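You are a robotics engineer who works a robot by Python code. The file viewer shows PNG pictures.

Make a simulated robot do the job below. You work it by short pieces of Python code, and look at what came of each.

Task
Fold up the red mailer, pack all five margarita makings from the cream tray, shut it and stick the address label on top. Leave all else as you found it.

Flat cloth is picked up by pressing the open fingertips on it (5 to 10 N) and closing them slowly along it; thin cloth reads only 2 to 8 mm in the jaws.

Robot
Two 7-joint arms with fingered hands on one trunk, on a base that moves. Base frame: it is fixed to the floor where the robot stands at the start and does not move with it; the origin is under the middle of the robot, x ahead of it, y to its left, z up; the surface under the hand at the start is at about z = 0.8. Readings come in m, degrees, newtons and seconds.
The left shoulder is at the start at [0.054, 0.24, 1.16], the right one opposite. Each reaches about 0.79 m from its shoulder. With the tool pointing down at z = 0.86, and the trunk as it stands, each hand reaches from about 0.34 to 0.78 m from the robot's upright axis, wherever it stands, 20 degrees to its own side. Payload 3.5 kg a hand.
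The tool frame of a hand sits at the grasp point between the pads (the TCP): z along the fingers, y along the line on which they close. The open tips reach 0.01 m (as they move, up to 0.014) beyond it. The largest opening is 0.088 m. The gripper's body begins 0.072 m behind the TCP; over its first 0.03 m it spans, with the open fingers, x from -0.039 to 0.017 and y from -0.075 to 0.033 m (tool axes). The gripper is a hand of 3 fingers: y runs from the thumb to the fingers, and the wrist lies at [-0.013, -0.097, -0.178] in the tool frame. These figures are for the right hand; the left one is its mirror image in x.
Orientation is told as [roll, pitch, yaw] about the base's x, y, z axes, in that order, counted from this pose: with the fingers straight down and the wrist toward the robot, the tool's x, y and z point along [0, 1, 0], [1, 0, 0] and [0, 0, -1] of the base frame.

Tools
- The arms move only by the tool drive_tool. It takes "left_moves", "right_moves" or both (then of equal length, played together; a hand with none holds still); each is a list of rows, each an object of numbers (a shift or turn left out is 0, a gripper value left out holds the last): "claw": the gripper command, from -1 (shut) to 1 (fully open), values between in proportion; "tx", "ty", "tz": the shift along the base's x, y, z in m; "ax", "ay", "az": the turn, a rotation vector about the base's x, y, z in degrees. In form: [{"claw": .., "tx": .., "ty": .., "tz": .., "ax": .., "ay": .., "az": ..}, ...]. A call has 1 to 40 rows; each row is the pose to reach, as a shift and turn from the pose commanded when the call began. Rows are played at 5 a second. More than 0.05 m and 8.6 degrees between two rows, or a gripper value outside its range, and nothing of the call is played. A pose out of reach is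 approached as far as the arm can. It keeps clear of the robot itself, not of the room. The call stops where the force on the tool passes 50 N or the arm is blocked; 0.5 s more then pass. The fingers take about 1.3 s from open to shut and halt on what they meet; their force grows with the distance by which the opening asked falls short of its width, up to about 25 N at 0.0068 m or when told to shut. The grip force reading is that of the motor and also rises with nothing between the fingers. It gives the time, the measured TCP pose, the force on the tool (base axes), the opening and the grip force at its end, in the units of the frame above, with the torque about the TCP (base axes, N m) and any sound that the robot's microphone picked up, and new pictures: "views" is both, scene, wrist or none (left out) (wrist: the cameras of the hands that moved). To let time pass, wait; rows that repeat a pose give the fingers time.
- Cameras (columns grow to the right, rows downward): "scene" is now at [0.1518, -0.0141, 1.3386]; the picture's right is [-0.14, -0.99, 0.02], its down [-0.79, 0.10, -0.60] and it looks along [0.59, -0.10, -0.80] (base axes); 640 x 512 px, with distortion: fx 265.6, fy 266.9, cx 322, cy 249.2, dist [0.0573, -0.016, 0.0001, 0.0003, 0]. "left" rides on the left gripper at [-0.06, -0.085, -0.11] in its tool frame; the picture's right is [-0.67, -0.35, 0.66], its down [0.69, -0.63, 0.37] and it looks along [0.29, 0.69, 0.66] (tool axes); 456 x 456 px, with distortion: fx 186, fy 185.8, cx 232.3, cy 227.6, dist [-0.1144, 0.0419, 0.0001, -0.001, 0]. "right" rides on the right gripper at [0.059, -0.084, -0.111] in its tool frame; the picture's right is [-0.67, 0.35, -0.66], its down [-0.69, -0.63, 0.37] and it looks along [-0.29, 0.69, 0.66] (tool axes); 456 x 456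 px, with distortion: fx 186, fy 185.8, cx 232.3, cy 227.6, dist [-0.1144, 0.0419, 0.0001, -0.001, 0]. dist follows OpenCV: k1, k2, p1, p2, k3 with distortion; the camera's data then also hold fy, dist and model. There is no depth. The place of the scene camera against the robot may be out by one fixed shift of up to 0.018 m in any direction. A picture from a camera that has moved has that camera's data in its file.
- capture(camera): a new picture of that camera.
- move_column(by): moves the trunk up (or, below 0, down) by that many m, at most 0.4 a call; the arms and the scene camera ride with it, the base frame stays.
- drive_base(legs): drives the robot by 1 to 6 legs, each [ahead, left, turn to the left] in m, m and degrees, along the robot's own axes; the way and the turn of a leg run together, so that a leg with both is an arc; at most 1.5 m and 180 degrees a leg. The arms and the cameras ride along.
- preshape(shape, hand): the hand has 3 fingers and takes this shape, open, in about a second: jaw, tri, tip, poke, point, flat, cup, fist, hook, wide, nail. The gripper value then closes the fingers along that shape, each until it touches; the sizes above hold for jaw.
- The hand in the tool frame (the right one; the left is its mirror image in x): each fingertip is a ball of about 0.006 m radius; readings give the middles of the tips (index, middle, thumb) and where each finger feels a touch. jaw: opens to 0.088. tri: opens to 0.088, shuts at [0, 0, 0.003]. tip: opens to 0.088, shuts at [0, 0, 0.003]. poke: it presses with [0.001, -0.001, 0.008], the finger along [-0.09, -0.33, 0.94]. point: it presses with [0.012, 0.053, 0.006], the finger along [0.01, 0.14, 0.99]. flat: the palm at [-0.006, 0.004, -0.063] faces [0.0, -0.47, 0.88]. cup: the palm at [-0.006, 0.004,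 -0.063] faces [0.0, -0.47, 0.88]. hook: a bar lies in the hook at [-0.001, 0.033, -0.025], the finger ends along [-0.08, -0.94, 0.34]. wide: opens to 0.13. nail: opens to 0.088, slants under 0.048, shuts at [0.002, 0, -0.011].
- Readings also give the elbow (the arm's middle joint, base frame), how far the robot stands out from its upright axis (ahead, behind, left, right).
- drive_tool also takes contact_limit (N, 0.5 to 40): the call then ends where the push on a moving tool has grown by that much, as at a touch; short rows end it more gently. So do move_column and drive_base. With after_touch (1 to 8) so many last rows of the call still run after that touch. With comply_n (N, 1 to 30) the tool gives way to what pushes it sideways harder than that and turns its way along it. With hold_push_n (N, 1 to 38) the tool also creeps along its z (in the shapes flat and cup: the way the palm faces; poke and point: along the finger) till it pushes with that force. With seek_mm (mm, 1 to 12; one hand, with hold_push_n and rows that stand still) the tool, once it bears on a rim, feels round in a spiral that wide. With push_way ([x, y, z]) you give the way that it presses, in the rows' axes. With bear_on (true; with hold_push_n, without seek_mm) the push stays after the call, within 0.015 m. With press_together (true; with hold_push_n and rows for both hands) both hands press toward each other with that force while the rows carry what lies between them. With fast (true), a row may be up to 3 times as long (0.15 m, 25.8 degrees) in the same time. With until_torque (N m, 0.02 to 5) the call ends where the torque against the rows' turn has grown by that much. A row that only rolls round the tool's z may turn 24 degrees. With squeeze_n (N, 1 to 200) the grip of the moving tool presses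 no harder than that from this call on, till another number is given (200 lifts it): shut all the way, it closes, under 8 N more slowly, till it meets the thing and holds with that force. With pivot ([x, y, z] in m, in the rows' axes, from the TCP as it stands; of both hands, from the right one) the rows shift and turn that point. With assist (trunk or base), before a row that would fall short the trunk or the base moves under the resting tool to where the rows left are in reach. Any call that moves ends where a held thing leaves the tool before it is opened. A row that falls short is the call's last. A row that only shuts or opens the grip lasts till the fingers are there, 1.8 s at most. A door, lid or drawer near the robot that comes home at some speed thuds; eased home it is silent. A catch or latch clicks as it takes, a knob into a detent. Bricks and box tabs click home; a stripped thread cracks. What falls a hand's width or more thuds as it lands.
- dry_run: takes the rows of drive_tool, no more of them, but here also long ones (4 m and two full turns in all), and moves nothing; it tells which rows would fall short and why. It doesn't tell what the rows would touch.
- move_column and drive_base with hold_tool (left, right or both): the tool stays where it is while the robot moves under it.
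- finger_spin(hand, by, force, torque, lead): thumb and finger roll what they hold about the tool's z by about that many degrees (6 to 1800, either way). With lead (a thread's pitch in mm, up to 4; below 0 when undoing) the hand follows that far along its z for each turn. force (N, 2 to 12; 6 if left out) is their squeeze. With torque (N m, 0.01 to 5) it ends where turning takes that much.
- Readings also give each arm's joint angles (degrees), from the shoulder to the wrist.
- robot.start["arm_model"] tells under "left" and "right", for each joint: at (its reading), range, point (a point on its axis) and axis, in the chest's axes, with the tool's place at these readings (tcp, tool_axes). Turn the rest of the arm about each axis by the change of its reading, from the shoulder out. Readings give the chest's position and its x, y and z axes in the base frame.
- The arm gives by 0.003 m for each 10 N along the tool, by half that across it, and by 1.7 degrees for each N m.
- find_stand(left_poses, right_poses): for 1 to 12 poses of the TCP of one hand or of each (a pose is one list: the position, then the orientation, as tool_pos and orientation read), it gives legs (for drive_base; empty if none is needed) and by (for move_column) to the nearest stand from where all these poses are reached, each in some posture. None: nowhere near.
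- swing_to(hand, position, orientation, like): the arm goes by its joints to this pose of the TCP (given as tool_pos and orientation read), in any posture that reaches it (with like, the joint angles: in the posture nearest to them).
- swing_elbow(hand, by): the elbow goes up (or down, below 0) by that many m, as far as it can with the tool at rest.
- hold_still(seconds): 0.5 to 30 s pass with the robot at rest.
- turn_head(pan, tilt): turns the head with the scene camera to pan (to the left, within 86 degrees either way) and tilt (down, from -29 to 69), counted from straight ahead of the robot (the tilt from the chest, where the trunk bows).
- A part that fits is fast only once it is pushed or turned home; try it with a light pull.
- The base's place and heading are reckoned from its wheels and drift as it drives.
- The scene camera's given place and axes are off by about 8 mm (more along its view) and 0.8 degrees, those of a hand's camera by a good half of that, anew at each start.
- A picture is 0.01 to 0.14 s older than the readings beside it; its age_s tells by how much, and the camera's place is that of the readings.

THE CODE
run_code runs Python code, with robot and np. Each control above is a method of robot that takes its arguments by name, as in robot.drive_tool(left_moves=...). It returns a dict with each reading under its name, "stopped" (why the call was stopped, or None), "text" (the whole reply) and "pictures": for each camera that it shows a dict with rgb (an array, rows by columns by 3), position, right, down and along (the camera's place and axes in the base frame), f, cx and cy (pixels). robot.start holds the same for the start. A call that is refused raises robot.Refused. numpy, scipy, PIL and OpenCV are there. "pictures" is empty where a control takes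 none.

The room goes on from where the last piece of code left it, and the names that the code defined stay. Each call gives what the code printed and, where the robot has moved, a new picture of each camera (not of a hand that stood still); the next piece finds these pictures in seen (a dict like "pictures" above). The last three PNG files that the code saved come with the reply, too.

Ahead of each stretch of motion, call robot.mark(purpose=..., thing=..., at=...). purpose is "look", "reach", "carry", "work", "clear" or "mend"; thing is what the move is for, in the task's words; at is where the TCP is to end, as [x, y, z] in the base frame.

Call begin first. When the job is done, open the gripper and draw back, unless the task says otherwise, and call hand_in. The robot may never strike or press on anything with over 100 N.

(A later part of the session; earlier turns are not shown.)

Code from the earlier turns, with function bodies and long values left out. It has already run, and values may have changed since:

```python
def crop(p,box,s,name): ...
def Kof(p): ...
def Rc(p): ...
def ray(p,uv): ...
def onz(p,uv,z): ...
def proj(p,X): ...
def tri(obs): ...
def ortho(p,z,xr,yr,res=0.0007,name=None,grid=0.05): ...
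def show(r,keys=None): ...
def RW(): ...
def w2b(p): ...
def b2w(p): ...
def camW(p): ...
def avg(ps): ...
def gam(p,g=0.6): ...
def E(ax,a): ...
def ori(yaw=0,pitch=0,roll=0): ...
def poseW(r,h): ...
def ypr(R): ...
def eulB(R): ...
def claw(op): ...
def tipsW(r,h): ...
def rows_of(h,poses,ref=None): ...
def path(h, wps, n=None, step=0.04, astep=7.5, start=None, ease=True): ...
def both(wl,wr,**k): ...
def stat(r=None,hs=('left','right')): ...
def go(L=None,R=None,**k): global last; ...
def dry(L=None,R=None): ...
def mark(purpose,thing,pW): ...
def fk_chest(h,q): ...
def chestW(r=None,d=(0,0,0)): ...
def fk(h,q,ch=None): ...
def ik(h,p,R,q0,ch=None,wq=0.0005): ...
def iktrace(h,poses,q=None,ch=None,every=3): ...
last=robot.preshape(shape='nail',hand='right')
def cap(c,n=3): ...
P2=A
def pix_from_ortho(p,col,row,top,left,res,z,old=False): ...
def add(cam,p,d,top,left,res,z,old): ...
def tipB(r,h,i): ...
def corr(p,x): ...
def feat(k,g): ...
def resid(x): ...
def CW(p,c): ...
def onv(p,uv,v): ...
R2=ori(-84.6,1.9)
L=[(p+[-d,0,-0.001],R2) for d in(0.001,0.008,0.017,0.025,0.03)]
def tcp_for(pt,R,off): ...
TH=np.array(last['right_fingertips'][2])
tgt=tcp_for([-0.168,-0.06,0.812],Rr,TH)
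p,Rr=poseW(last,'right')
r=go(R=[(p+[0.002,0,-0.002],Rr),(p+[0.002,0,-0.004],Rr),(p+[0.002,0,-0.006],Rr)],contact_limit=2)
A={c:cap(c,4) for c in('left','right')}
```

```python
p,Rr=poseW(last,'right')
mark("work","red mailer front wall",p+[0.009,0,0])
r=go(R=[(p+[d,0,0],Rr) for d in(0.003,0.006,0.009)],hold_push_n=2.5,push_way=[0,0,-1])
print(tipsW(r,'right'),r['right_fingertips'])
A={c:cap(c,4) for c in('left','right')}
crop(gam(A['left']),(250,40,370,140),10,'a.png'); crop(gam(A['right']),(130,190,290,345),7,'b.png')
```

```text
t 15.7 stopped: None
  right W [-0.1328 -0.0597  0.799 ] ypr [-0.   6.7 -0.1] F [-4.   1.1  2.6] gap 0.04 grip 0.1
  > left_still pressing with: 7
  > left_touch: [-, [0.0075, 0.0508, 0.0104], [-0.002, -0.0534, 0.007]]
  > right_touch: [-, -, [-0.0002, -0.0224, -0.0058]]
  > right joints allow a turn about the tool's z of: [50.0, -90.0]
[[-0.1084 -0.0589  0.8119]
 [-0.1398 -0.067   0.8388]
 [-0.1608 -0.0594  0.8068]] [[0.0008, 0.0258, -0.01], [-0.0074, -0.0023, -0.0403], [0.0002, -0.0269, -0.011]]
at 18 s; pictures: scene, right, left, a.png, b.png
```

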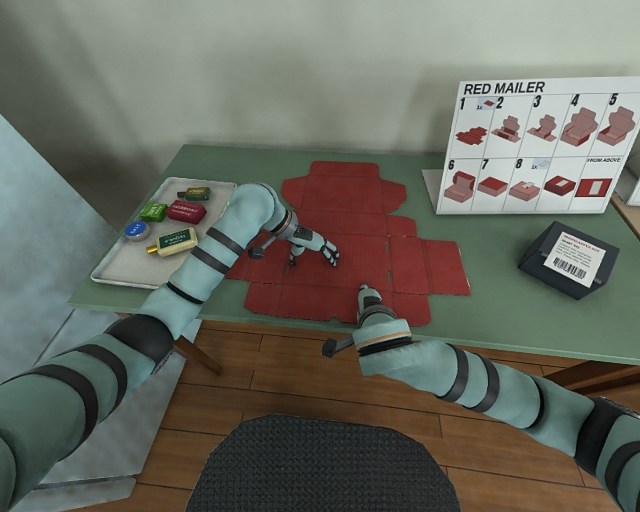

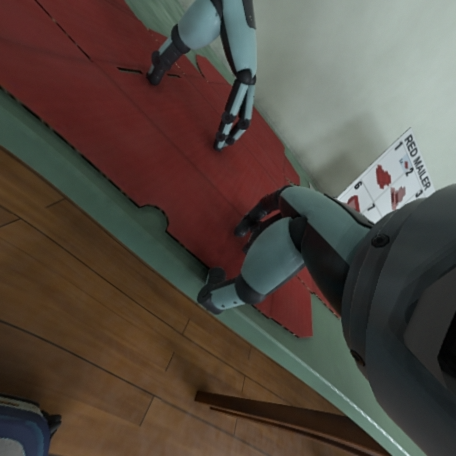

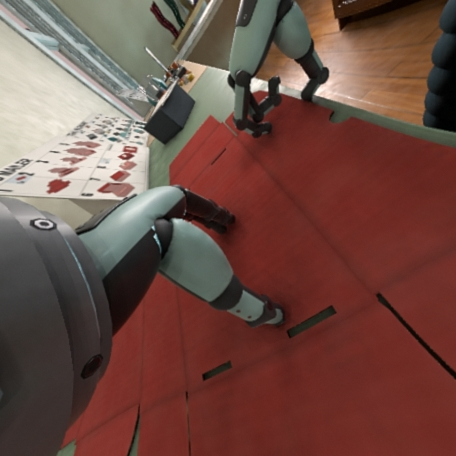

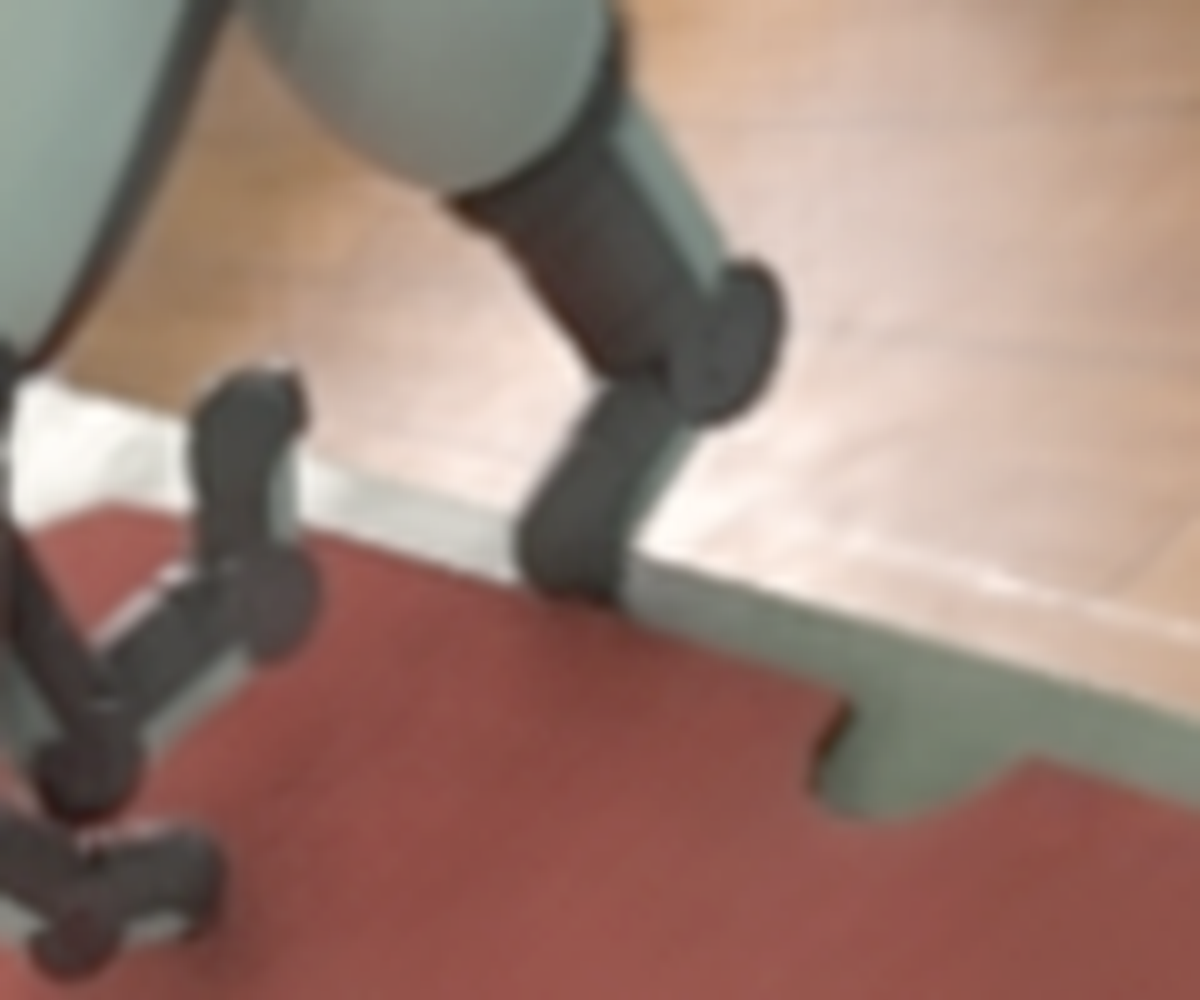

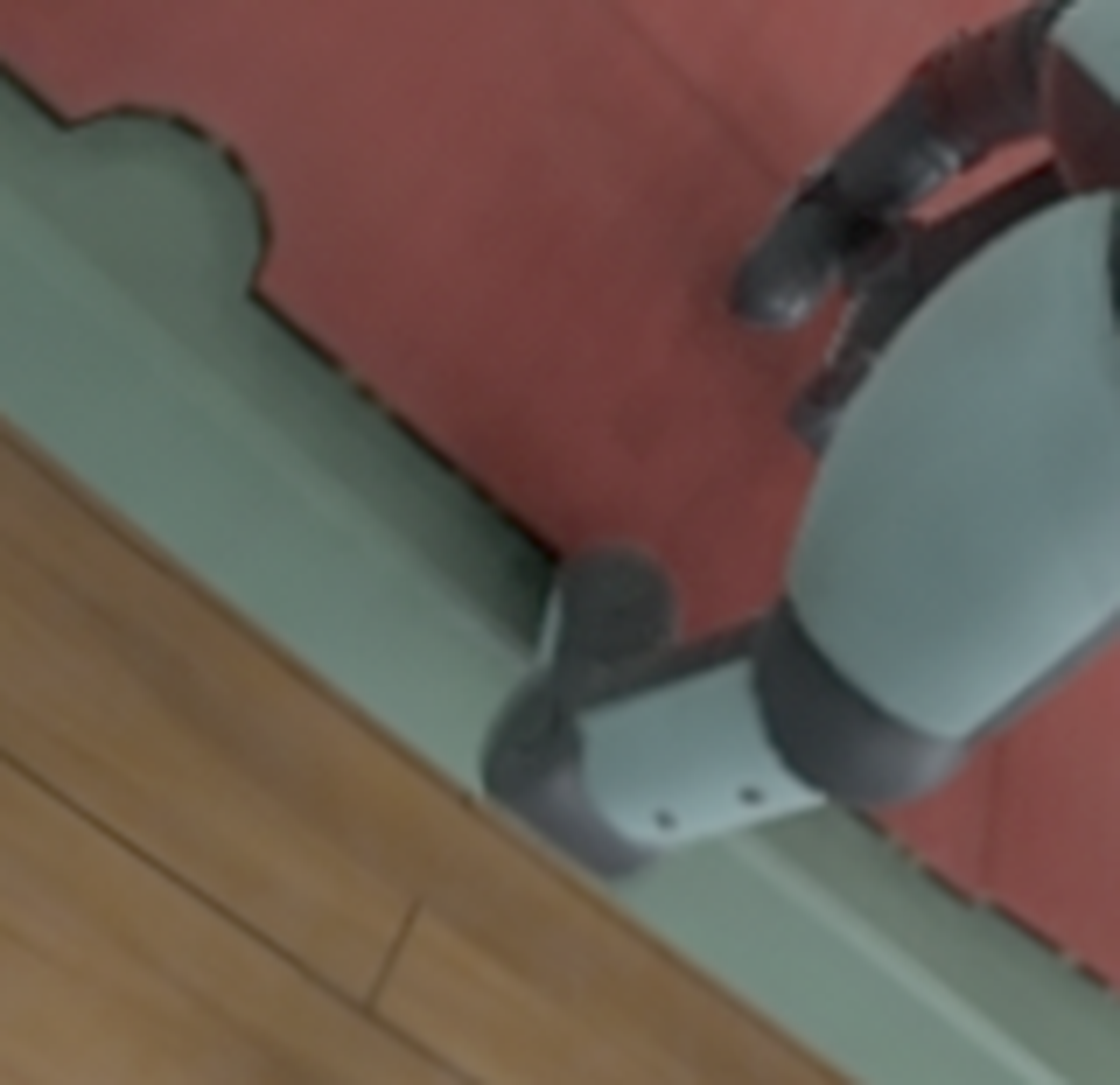

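```python
p,Rr=poseW(last,'right')
Rw=0.079
ws=[(p+[Rw*(1-np.cos(np.radians(a)))+e,0,Rw*np.sin(np.radians(a))],Rr) for a,e in((2,0.0015),(6,0.002),(11,0.0025),(16,0.003),(21,0.0035))]
mark("work","red mailer front wall",ws[-1][0])
r=go(R=ws)
print(tipsW(r,'right'),r['right_fingertips'])
A={c:cap(c,3) for c in('left','right')}
crop(gam(A['left']),(200,10,370,150),7,'a.png')
```

```text
t 19.5 stopped: None
  right W [-0.1217 -0.0606  0.8264] ypr [-0.   6.8 -0.2] F [-0.6 -1.  -0.5] gap 0.0396 grip 0.1
  > left_still pressing with: 7
  > left_touch: [-, [0.0084, 0.0529, 0.0091], [-0.0028, -0.0517, 0.0066]]
  > right joints allow a turn about the tool's z of: [40.0, -330.0]
[[-0.0973 -0.0597  0.8394]
 [-0.1288 -0.0678  0.8662]
 [-0.1493 -0.0598  0.8335]] [[0.0008, 0.0258, -0.01], [-0.0074, -0.0023, -0.0403], [0.0007, -0.0266, -0.0103]]
at 21 s; pictures: scene, right, a.png
```

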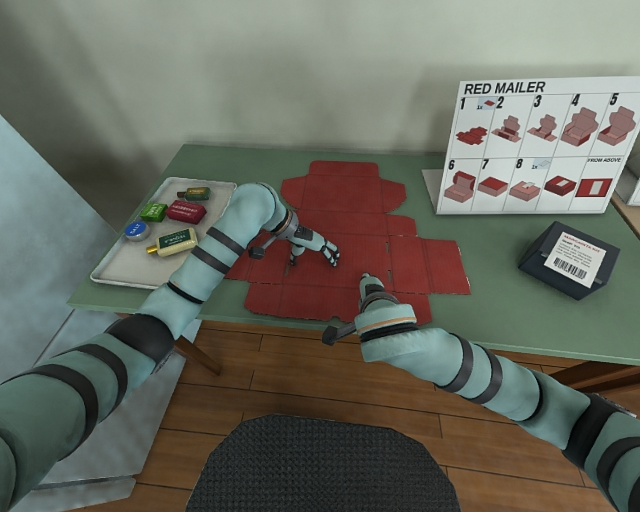

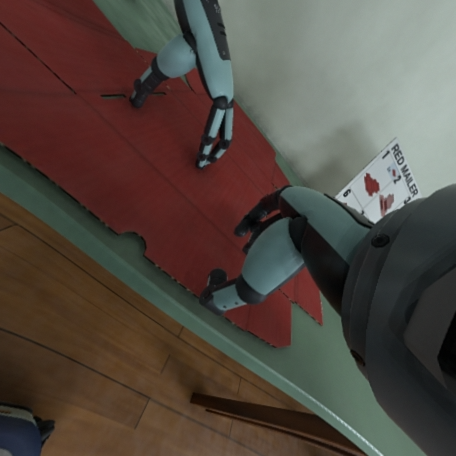

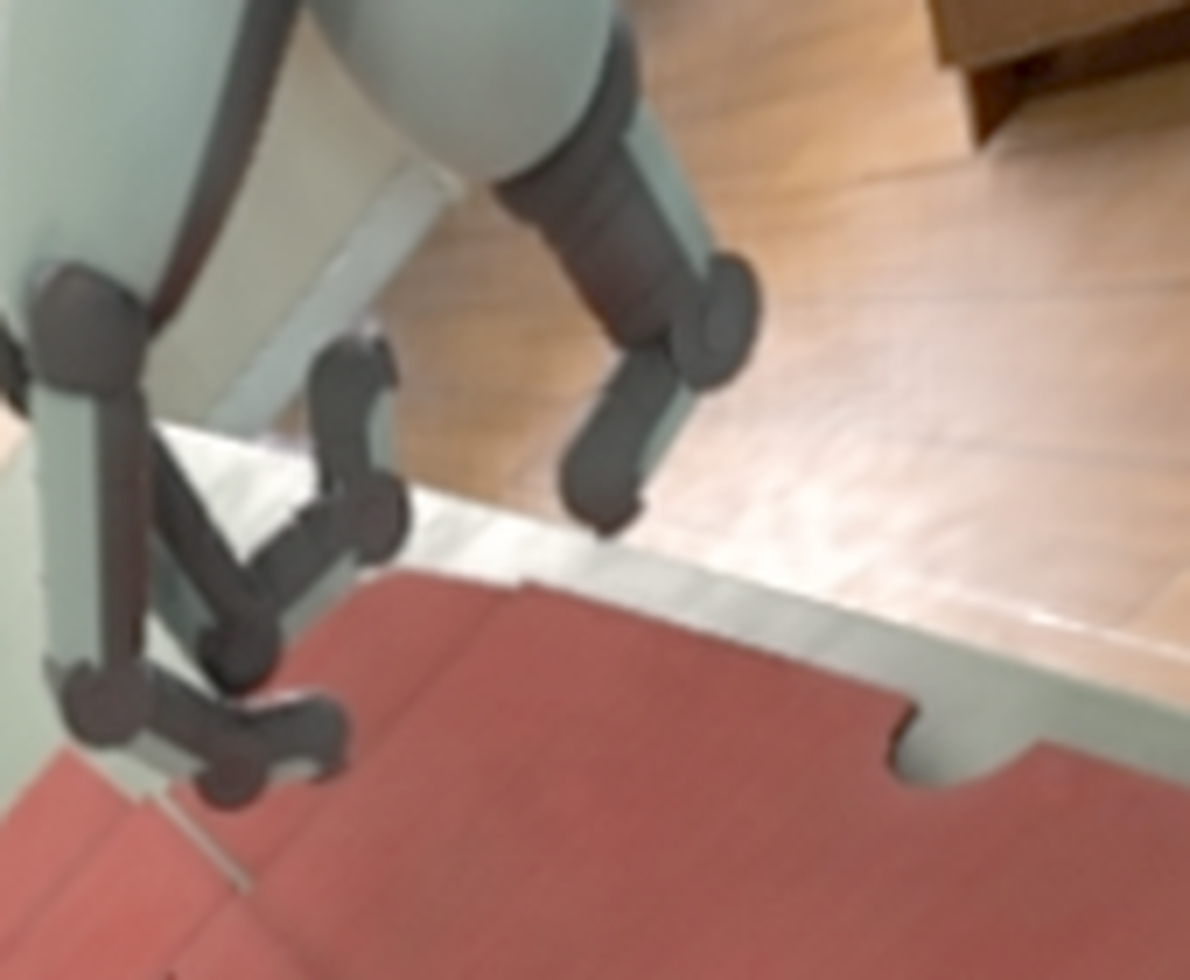

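```python
TH=np.array([0.0007,-0.0266,-0.0112])
for yaw in(0,15,30):
    Rr=ori(yaw,19); ws=[(tcp_for([-0.197,-0.085,0.83],Rr,TH),Rr),(tcp_for([-0.197,-0.085,0.795],Rr,TH),Rr),(tcp_for([-0.18,-0.085,0.82],Rr,TH),Rr),(tcp_for([-0.13,-0.085,0.868],ori(yaw,8),TH),ori(yaw,8)),(tcp_for([-0.085,-0.085,0.866],ori(yaw,0),TH),ori(yaw,0))]
    R=path('right',ws); print(yaw,len(R)); dry(R=R); iktrace('right',R,every=2)
A={c:cap(c,3) for c in('scene',)}
ortho(CW(A['scene'],'scene'),0.8025,(-0.22,0.40),(-0.33,0.33),0.0006,'a.png',grid=0.02);
```

```text
0 7
every row is in reach
right fingertips at the last pose, as now bent (base frame): [[0.488, 0.066, 0.864], [0.458, 0.061, 0.894], [0.436, 0.073, 0.865]]
   right 0 [-0.148 -0.075  0.828] [  29.   29.  -61.  130.   28. -121.  112.] err 0.0 0.0 elbow [-0.33 -0.36  0.91]
   right 2 [-0.167 -0.086  0.796] [  28.   34.  -73.  129.   10. -114.  119.] err 0.0 0.0 elbow [-0.34 -0.38  0.92]
   right 4 [-0.107 -0.086  0.86 ] [  35.   31.  -53.  129.   41. -123.  110.] err 0.0 0.0 elbow [-0.29 -0.36  0.93]
   right 6 [-0.058 -0.086  0.855] [  42.   30.  -47.  117.   54. -118.  103.] err 0.0 0.0 elbow [-0.26 -0.35  0.95]
15 8
every row is in reach
right fingertips at the last pose, as now bent (base frame): [[0.488, 0.08, 0.864], [0.46, 0.067, 0.894], [0.436, 0.073, 0.865]]
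   right 0 [-0.14  -0.067  0.827] [  32.   30.  -61.  129.   31. -117.  109.] err 0.0 0.0 elbow [-0.32 -0.36  0.92]
   right 2 [-0.169 -0.078  0.827] [  33.   43.  -74.  136.   12. -100.  107.] err 0.0 0.0 elbow [-0.32 -0.42  0.95]
   right 4 [-0.139 -0.078  0.834] [ 38.  43. -70. 134.  22. -99. 105.] err 0.0 0.0 elbow [-0.29 -0.41  0.97]
   right 6 [-0.076 -0.079  0.859] [ 51.  43. -60. 123.  52. -98.  97.] err 0.0 0.0 elbow [-0.24 -0.4   1.01]
   right 7 [-0.059 -0.079  0.855] [ 53.  42. -60. 118.  56. -96.  94.] err 0.0 0.0 elbow [-0.23 -0.39  1.01]
30 9
every row is in reach
right fingertips at the last pose, as now bent (base frame): [[0.484, 0.093, 0.864], [0.461, 0.074, 0.894], [0.436, 0.074, 0.865]]
   right 0 [-0.135 -0.063  0.827] [  33.   30.  -60.  128.   33. -116.  107.] err 0.0 0.0 elbow [-0.31 -0.36  0.92]
   right 2 [-0.166 -0.07   0.828] [ 35.  43. -70. 136.  19. -95. 100.] err 0.0 0.0 elbow [-0.31 -0.42  0.96]
   right 4 [-0.172 -0.071  0.794] [ 36.  49. -78. 131.   3. -74.  96.] err 0.0 0.0 elbow [-0.31 -0.44  0.97]
   right 6 [-0.113 -0.072  0.859] [ 54.  52. -71. 131.  38. -79.  91.] err 0.0 0.0 elbow [-0.24 -0.43  1.04]
   right 8 [-0.062 -0.072  0.855] [ 63.  49. -71. 117.  57. -75.  80.] err 0.0 0.0 elbow [-0.21 -0.41  1.07]
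at 27 s; pictures: scene, a.png
```

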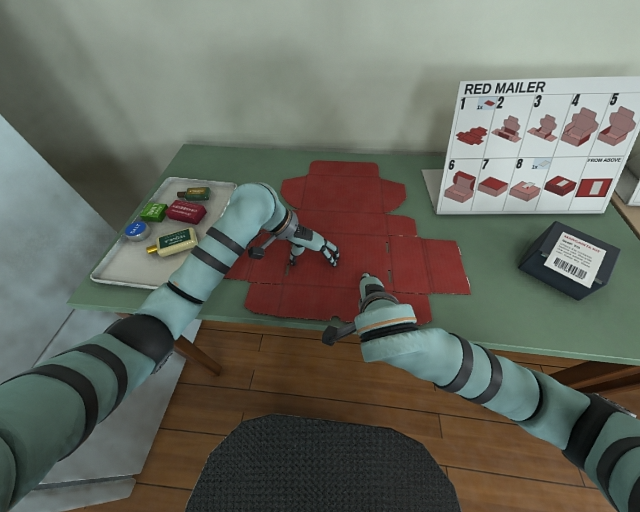

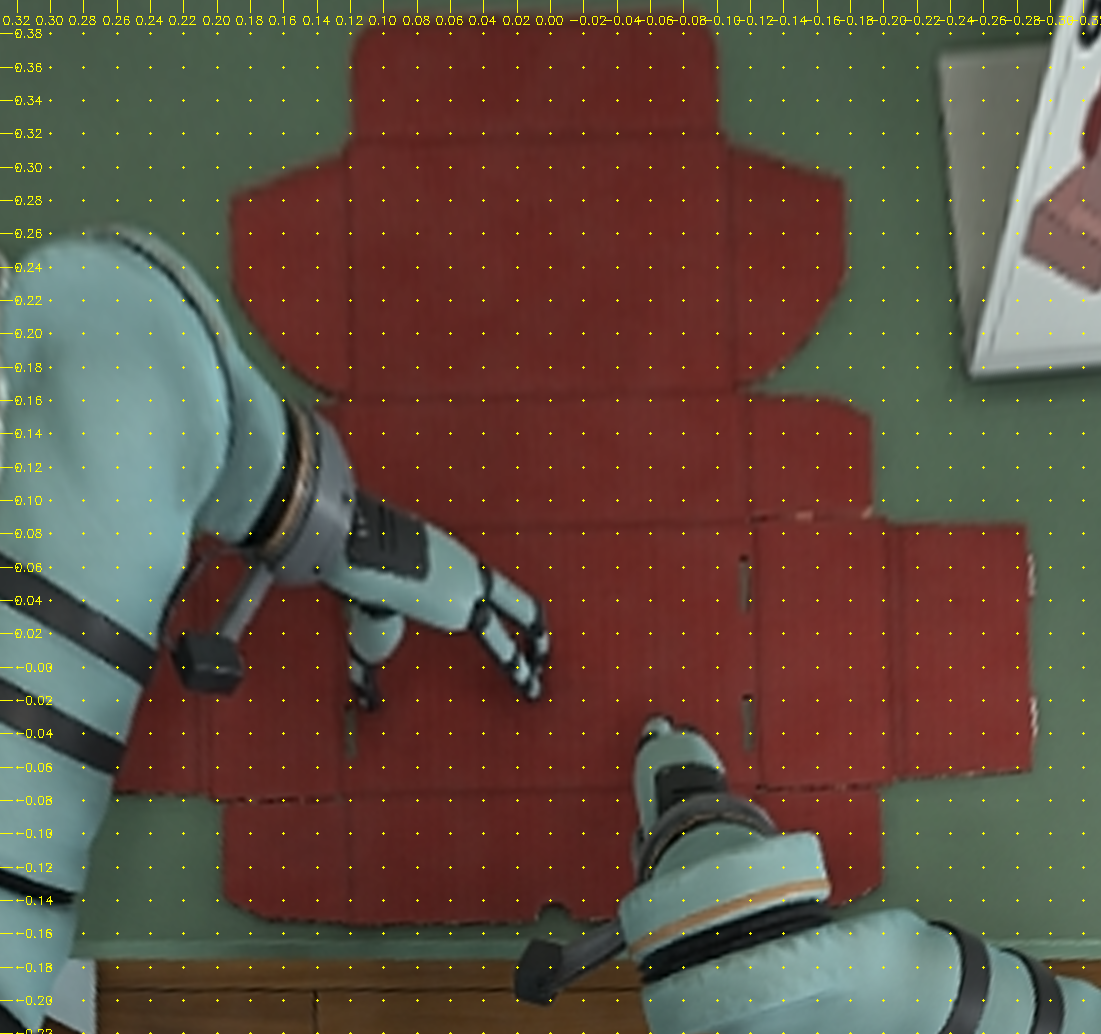

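```python
mark("mend","red mailer",[0.045,0.035,0.825])
pl_,Rl=poseW(last,'left'); Rr=ori(5,19)
L,R=both([(pl_+[0.008,-0.003,0.016],Rl),([0.045,0.035,0.825],ori(-85,1))],[(tcp_for([-0.2,-0.08,0.832],Rr,TH),Rr)],step=0.025)
r=go(L,R)
last=robot.preshape(shape='wide',hand='left'); print(last['left_fingertips'],tipsW(last,'left'))
```

```text
t 28.6 stopped: None
  left W [0.0472 0.0332 0.8234] ypr [-84.9   1.1  -0.3] F [ 0.7 -0.2 -0.6] gap 0.0805 grip 0.0
  right W [-0.1728 -0.0781  0.8307] ypr [ 5.1 19.   0.3] F [0.2 0.6 0.3] gap 0.0396 grip 0.0
  > left joints allow a turn about the tool's z of: [30.0, -110.0]
  > right joints allow a turn about the tool's z of: [60.0, -170.0]
[[-0.0049, 0.0686, -0.0118], [0.009, 0.0681, -0.0074], [0.0003, -0.0707, -0.0122]] [[ 0.049  -0.0332  0.8343]
 [ 0.0628 -0.0316  0.8299]
 [ 0.0419  0.106   0.832 ]]
at 30 s; pictures: scene, right, left
```

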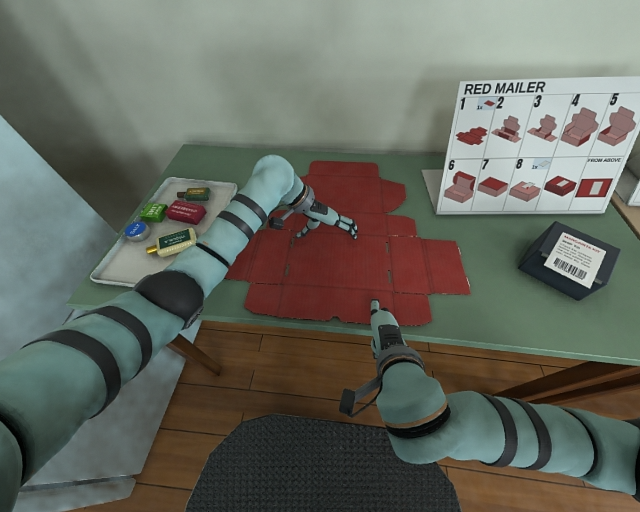

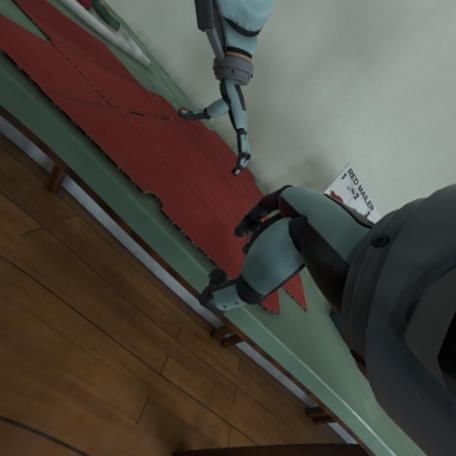

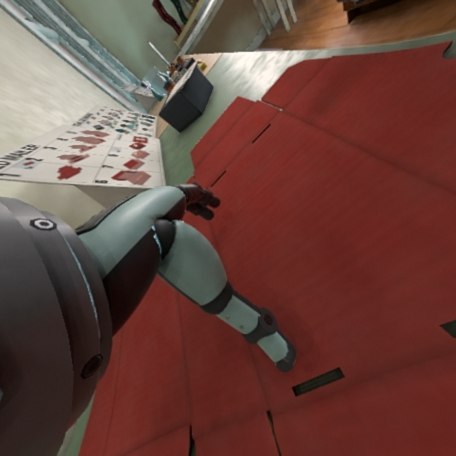

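```python
p,Rl=poseW(last,'left'); R2=ori(-85,2.4)
mark("work","red mailer",[p[0]-0.036,p[1],0.80])
r=go(L=[([p[0],p[1],0.81],R2),([p[0],p[1],0.8025],R2),([p[0],p[1],0.8015],R2),([p[0],p[1],0.8015],R2)],hold_push_n=7,bear_on=True)
print(tipsW(r,'left'))
p,Rl=poseW(last,'left')
r=go(L=[(p+[-0.036*f,0,0],E('z',-1.3*f)@Rl) for f in(0.12,0.35,0.62,0.86,1)],hold_push_n=7,bear_on=True)
A={c:cap(c,2) for c in('right','scene')}
ortho(CW(A['scene'],'scene'),0.8025,(-0.22,0.40),(-0.33,0.33),0.0006,'a.png',grid=0.02)
ortho(CW(A['right'],'right'),0.8025,(-0.24,0.06),(-0.22,0.16),0.0003,'b.png',grid=0.02);
```

```text
t 30.8 stopped: None
  left W [0.048  0.0332 0.7955] ypr [-84.9   1.6  -0.2] F [-0.2 -0.9  6.1] gap 0.1298 grip 0.1
  > left_still pressing with: 7
  > left_touch: [-, -, [-0.0002, -0.071, -0.0102]]
  > left joints allow a turn about the tool's z of: [20.0, -110.0]
[[ 0.0494 -0.0375  0.8097]
 [ 0.0633 -0.0358  0.808 ]
 [ 0.0415  0.1037  0.8073]]
t 32.3 stopped: None
  left W [0.0119 0.0345 0.7965] ypr [-86.4   1.7   0. ] F [2.8 0.2 6.8] gap 0.1298 grip 0.0
  > left_still pressing with: 7
  > left_touch: [-, -, [0.001, -0.0706, -0.0096]]
  > left joints allow a turn about the tool's z of: [50.0, -90.0]
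at 32 s; pictures: scene, left, a.png, b.png
```

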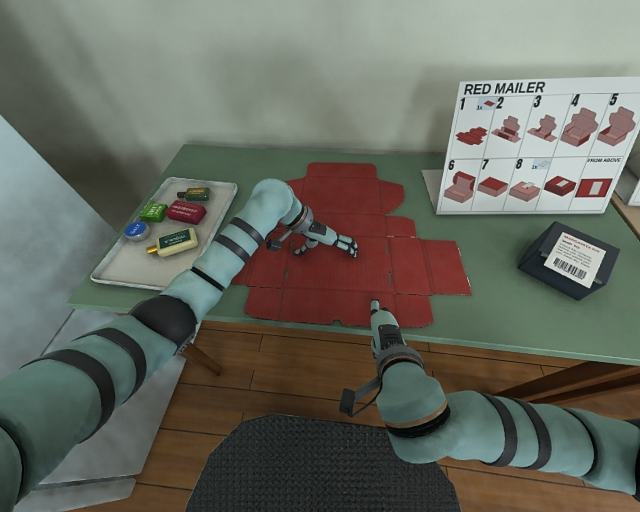

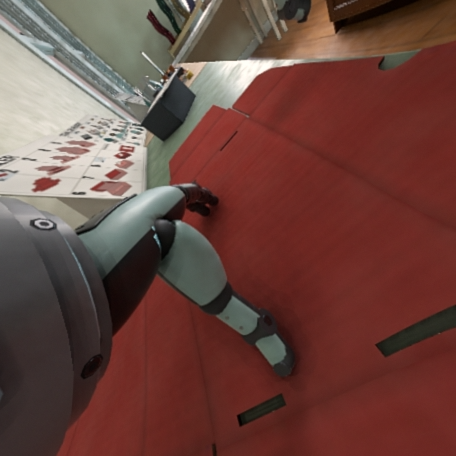

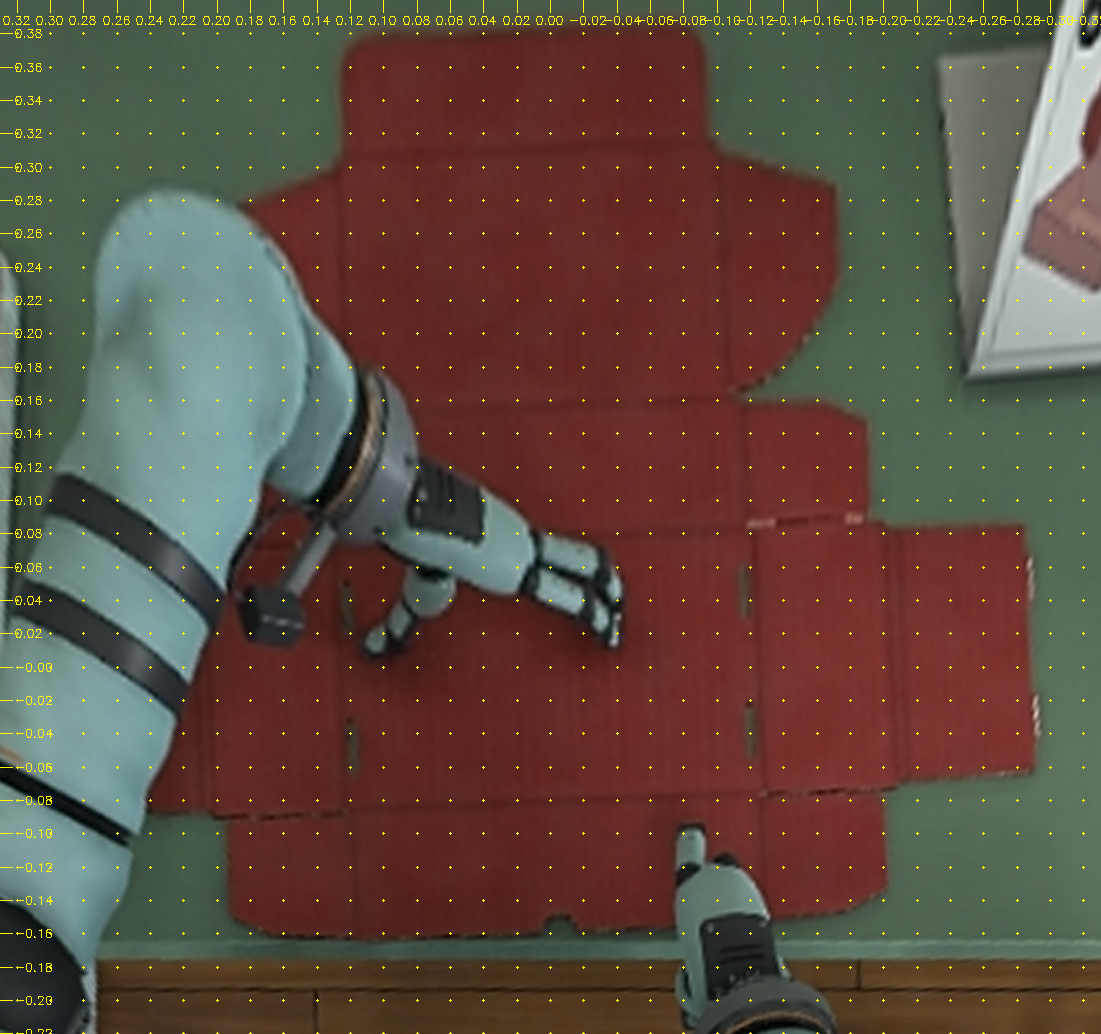

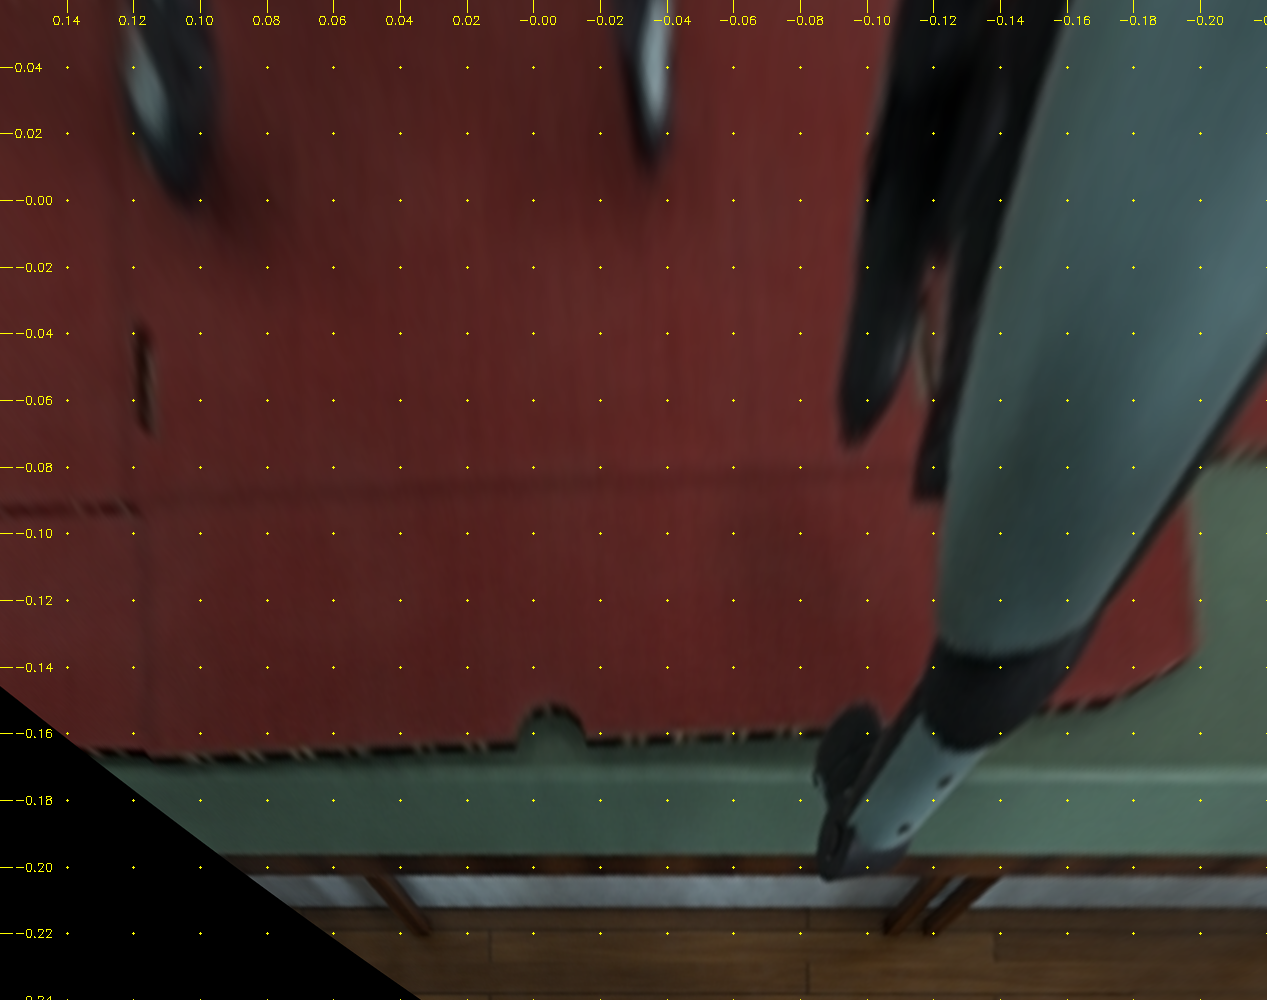

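```python
p,Rl=poseW(last,'left'); y_=ypr(Rl)
mark("work","red mailer",p)
r=go(L=[(p-[0,0,0.0005],ori(y_[0],y_[1]-0.7))]*3,hold_push_n=15,bear_on=True)
Rr=ori(2,5.5)
tgt=tcp_for([-0.168,-0.08,0.814],Rr,[0,-0.034,-0.009])
mark("mend","red mailer front wall",tgt)
r=go(R=path('right',[(tgt,Rr,claw(0.056))],step=0.015))
print(tipsW(r,'right'),r['right_fingertips'])
A={c:cap(c,4) for c in('left','right')}
crop(gam(A['left']),(220,0,340,100),10,'a.png'); crop(gam(A['right']),(150,190,290,345),7,'b.png')
```

```text
t 33.2 stopped: None
  left W [0.012  0.0341 0.7944] ypr [-86.2   1.2   0.2] F [ 2.9  2.3 16.9] gap 0.1298 grip 0.0
  > left_mean force: [2.78, 0.44, 14.14]
  > left_still pressing with: 15
  > left_touch: [-, [0.0082, 0.0751, -0.0072], [-0.0002, -0.0712, -0.0097]]
  > right_mean force: [0.19, -0.1, 0.05]
  > left joints allow a turn about the tool's z of: [50.0, -90.0]
t 34.5 stopped: None
  right W [-0.1308 -0.0775  0.8069] ypr [ 1.9  6.  -0.2] F [-0.3 -0.   0. ] gap 0.0555 grip 0.1
  > left_still pressing with: 15
  > left_touch: [-, [0.0082, 0.0752, -0.0061], [-0.0016, -0.0704, -0.0088]]
  > right joints allow a turn about the tool's z of: [50.0, -90.0]
[[-0.097  -0.0763  0.817 ]
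 [-0.137  -0.0849  0.8468]
 [-0.166  -0.0785  0.8106]] [[0.0, 0.0347, -0.0065], [-0.0074, -0.0023, -0.0403], [0.0001, -0.0346, -0.0074]]
at 34 s; pictures: scene, right, a.png, b.png
```

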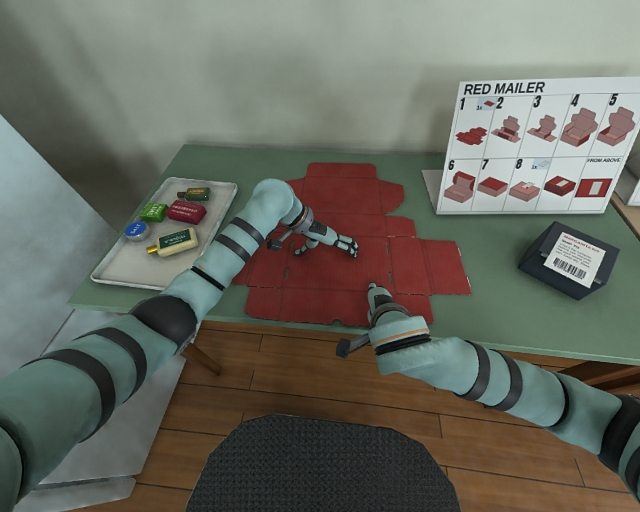

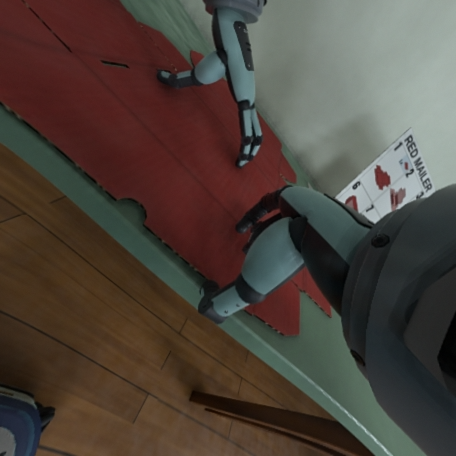

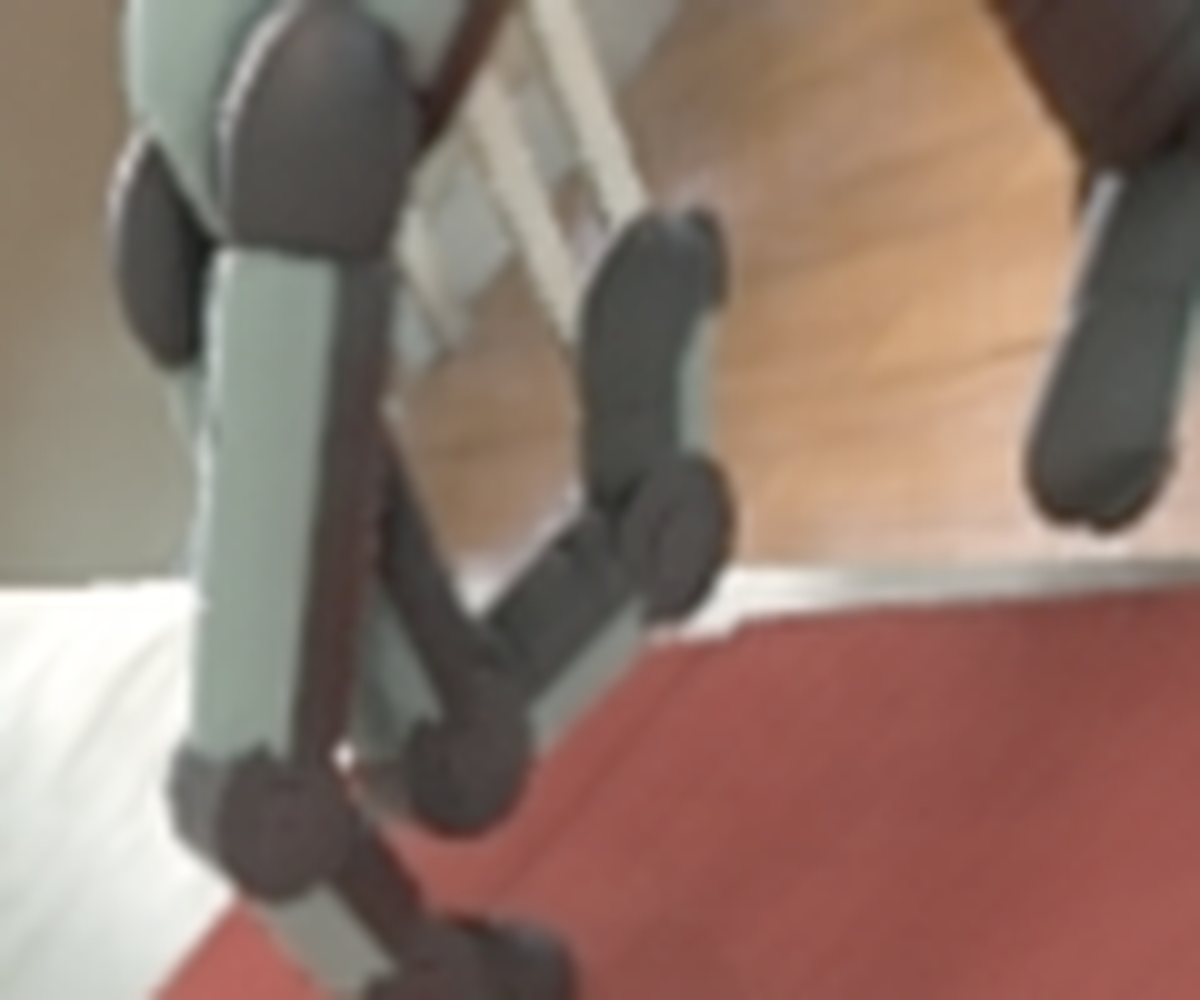

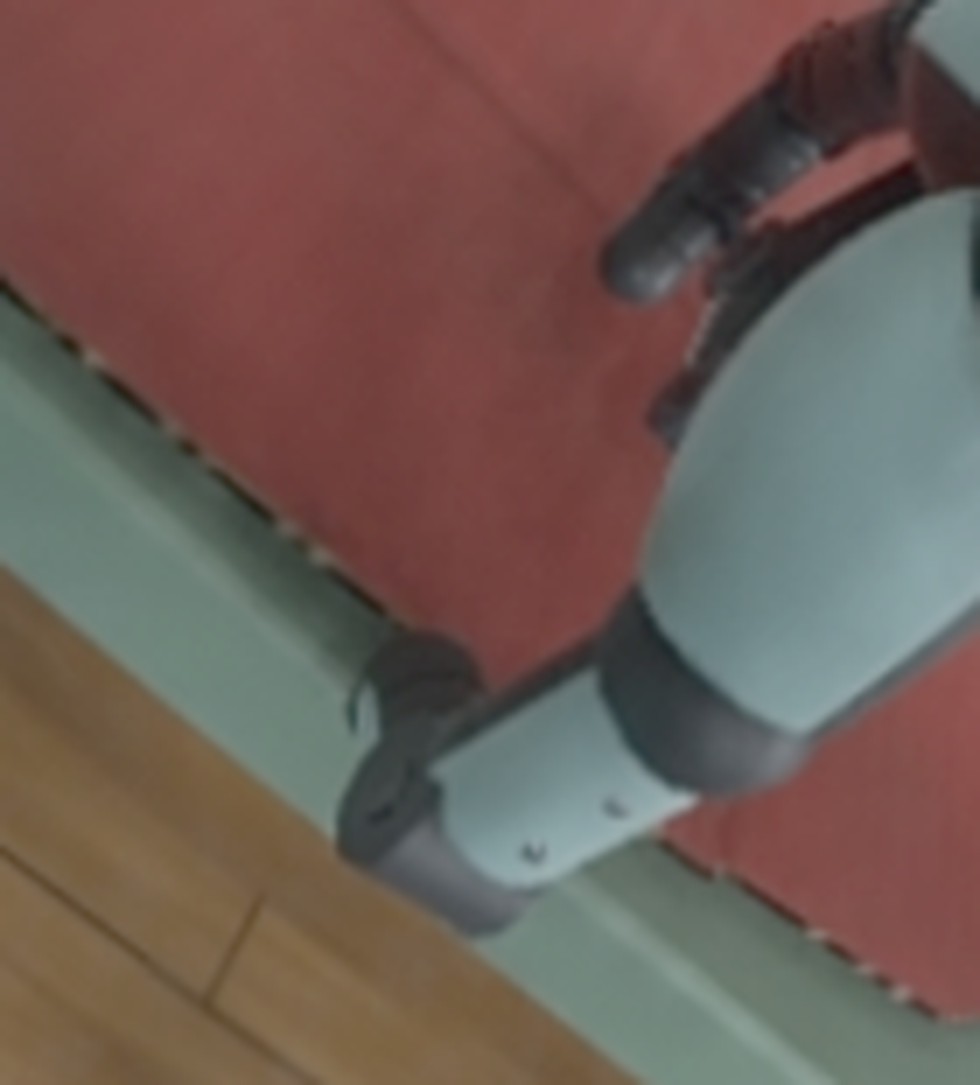

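```python
pl=CW(A['left'],'left')
for nm,c in dict(tb=(1098,455),ax=(1160,200),nt=(1105,530),nr=(1172,455)).items(): print(nm,onv(pl,[220+c[0]/10-0.5,c[1]/10-0.5],-0.0785))
pl2=CW(P2['left'],'left')
for nm,c in dict(tb=(820,318),ax=(925,160)).items(): print('old',nm,b2w(w2b(onv(pl2,[230+c[0]/8-0.5,c[1]/8-0.5],-0.061))))
p,Rr=poseW(last,'right'); Rr=ori(2,5)
r=go(R=[(p+[0,0,-0.003],Rr),(p+[0,0,-0.005],Rr),(p+[0,0,-0.007],Rr)],contact_limit=2)
def touchW(r,h):
    p,R=poseW(r,h); t=r.get(h+'_touch'); 
    return None if t is None else [None if (x is None or isinstance(x,str)) else (p+R@np.array(x)).round(4) for x in t]
print(tipsW(r,'right'),r['right_fingertips'],r.get('right_touch'),touchW(r,'right'))
```

```text
tb [-0.1639 -0.0785  0.808 ]
ax [-0.1729 -0.0785  0.8188]
nt [-0.1628 -0.0785  0.8025]
nr [-0.1698 -0.0785  0.8024]
old tb [-0.1696 -0.061   0.8452]
old ax [-0.1826 -0.061   0.848 ]
t 35.6 stopped: stopped in row 3 (right hand): the force on the tool changed by as much as was asked; the commanded pose now lies on the row's line, as far along as the tool got
  right W [-0.1317 -0.0785  0.8036] ypr [1.9 4.9 0.1] F [-0.1 -0.5  0.5] gap 0.0555 grip 0.2
  > left_still pressing with: 15
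  > left_touch: [-, [0.0081, 0.0758, -0.0061], [-0.0006, -0.0711, -0.0092]]
  > right_touch: [-, -, [-0.0026, -0.0335, 0.0011]]
  > right joints allow a turn about the tool's z of: [50.0, -80.0]
  > stopped in row 3 (right hand): the force on the tool changed by as much as was asked; the commanded pose now lies on the row's line, as far along as the tool got
[[-0.0977 -0.0774  0.813 ]
 [-0.1371 -0.0861  0.8435]
 [-0.1667 -0.0795  0.808 ]] [[0.0, 0.0347, -0.0065], [-0.0074, -0.0023, -0.0403], [0.0001, -0.0346, -0.0074]] [None, None, [-0.0026, -0.0335, 0.0011]] [None, None, array([-0.1648, -0.0822,  0.7996])]
at 36 s; pictures: scene
```

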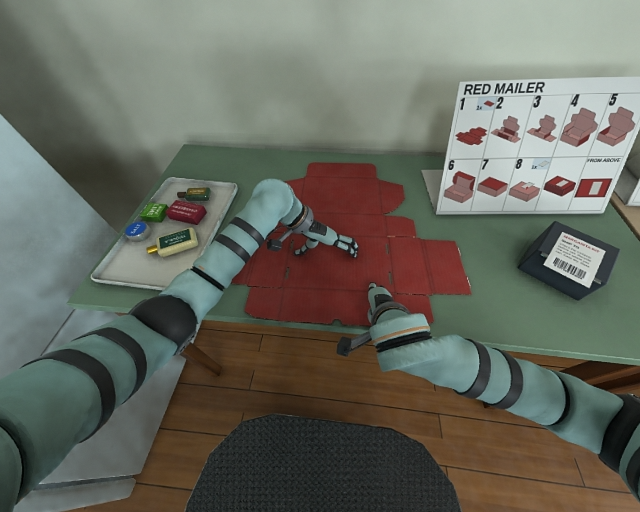

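```python
p,Rr=poseW(last,'right')
mark("work","red mailer front wall",p+[0.012,0,0])
r=go(R=[(p+[d,0,0],Rr) for d in(0.001,0.004,0.007,0.010,0.012)],hold_push_n=3,push_way=[0,0,-1])
print(tipsW(r,'right'),r['right_fingertips'],touchW(r,'right'))
A={c:cap(c,4) for c in('left','right')}; B0=A
crop(gam(A['left']),(270,10,390,110),10,'a.png'); crop(gam(A['right']),(130,190,290,345),7,'b.png')
```

```text
t 37.1 stopped: None
  right W [-0.1211 -0.0781  0.8055] ypr [1.9 4.7 0.2] F [-6.3 -1.   5.6] gap 0.0557 grip 0.0
  > left_still pressing with: 15
  > left_touch: [-, [0.0088, 0.075, -0.0061], [0.001, -0.0712, -0.0098]]
  > right_touch: [-, -, [0.0002, -0.0345, -0.0019]]
  > right joints allow a turn about the tool's z of: [50.0, -80.0]
[[-0.0871 -0.0771  0.8148]
 [-0.1264 -0.0859  0.8455]
 [-0.1572 -0.0792  0.8092]] [[0.0, 0.0347, -0.0065], [-0.0074, -0.0023, -0.0403], [0.0001, -0.0357, -0.0066]] [None, None, array([-0.1556, -0.0791,  0.8046])]
at 37 s; pictures: scene, right, a.png, b.png
```

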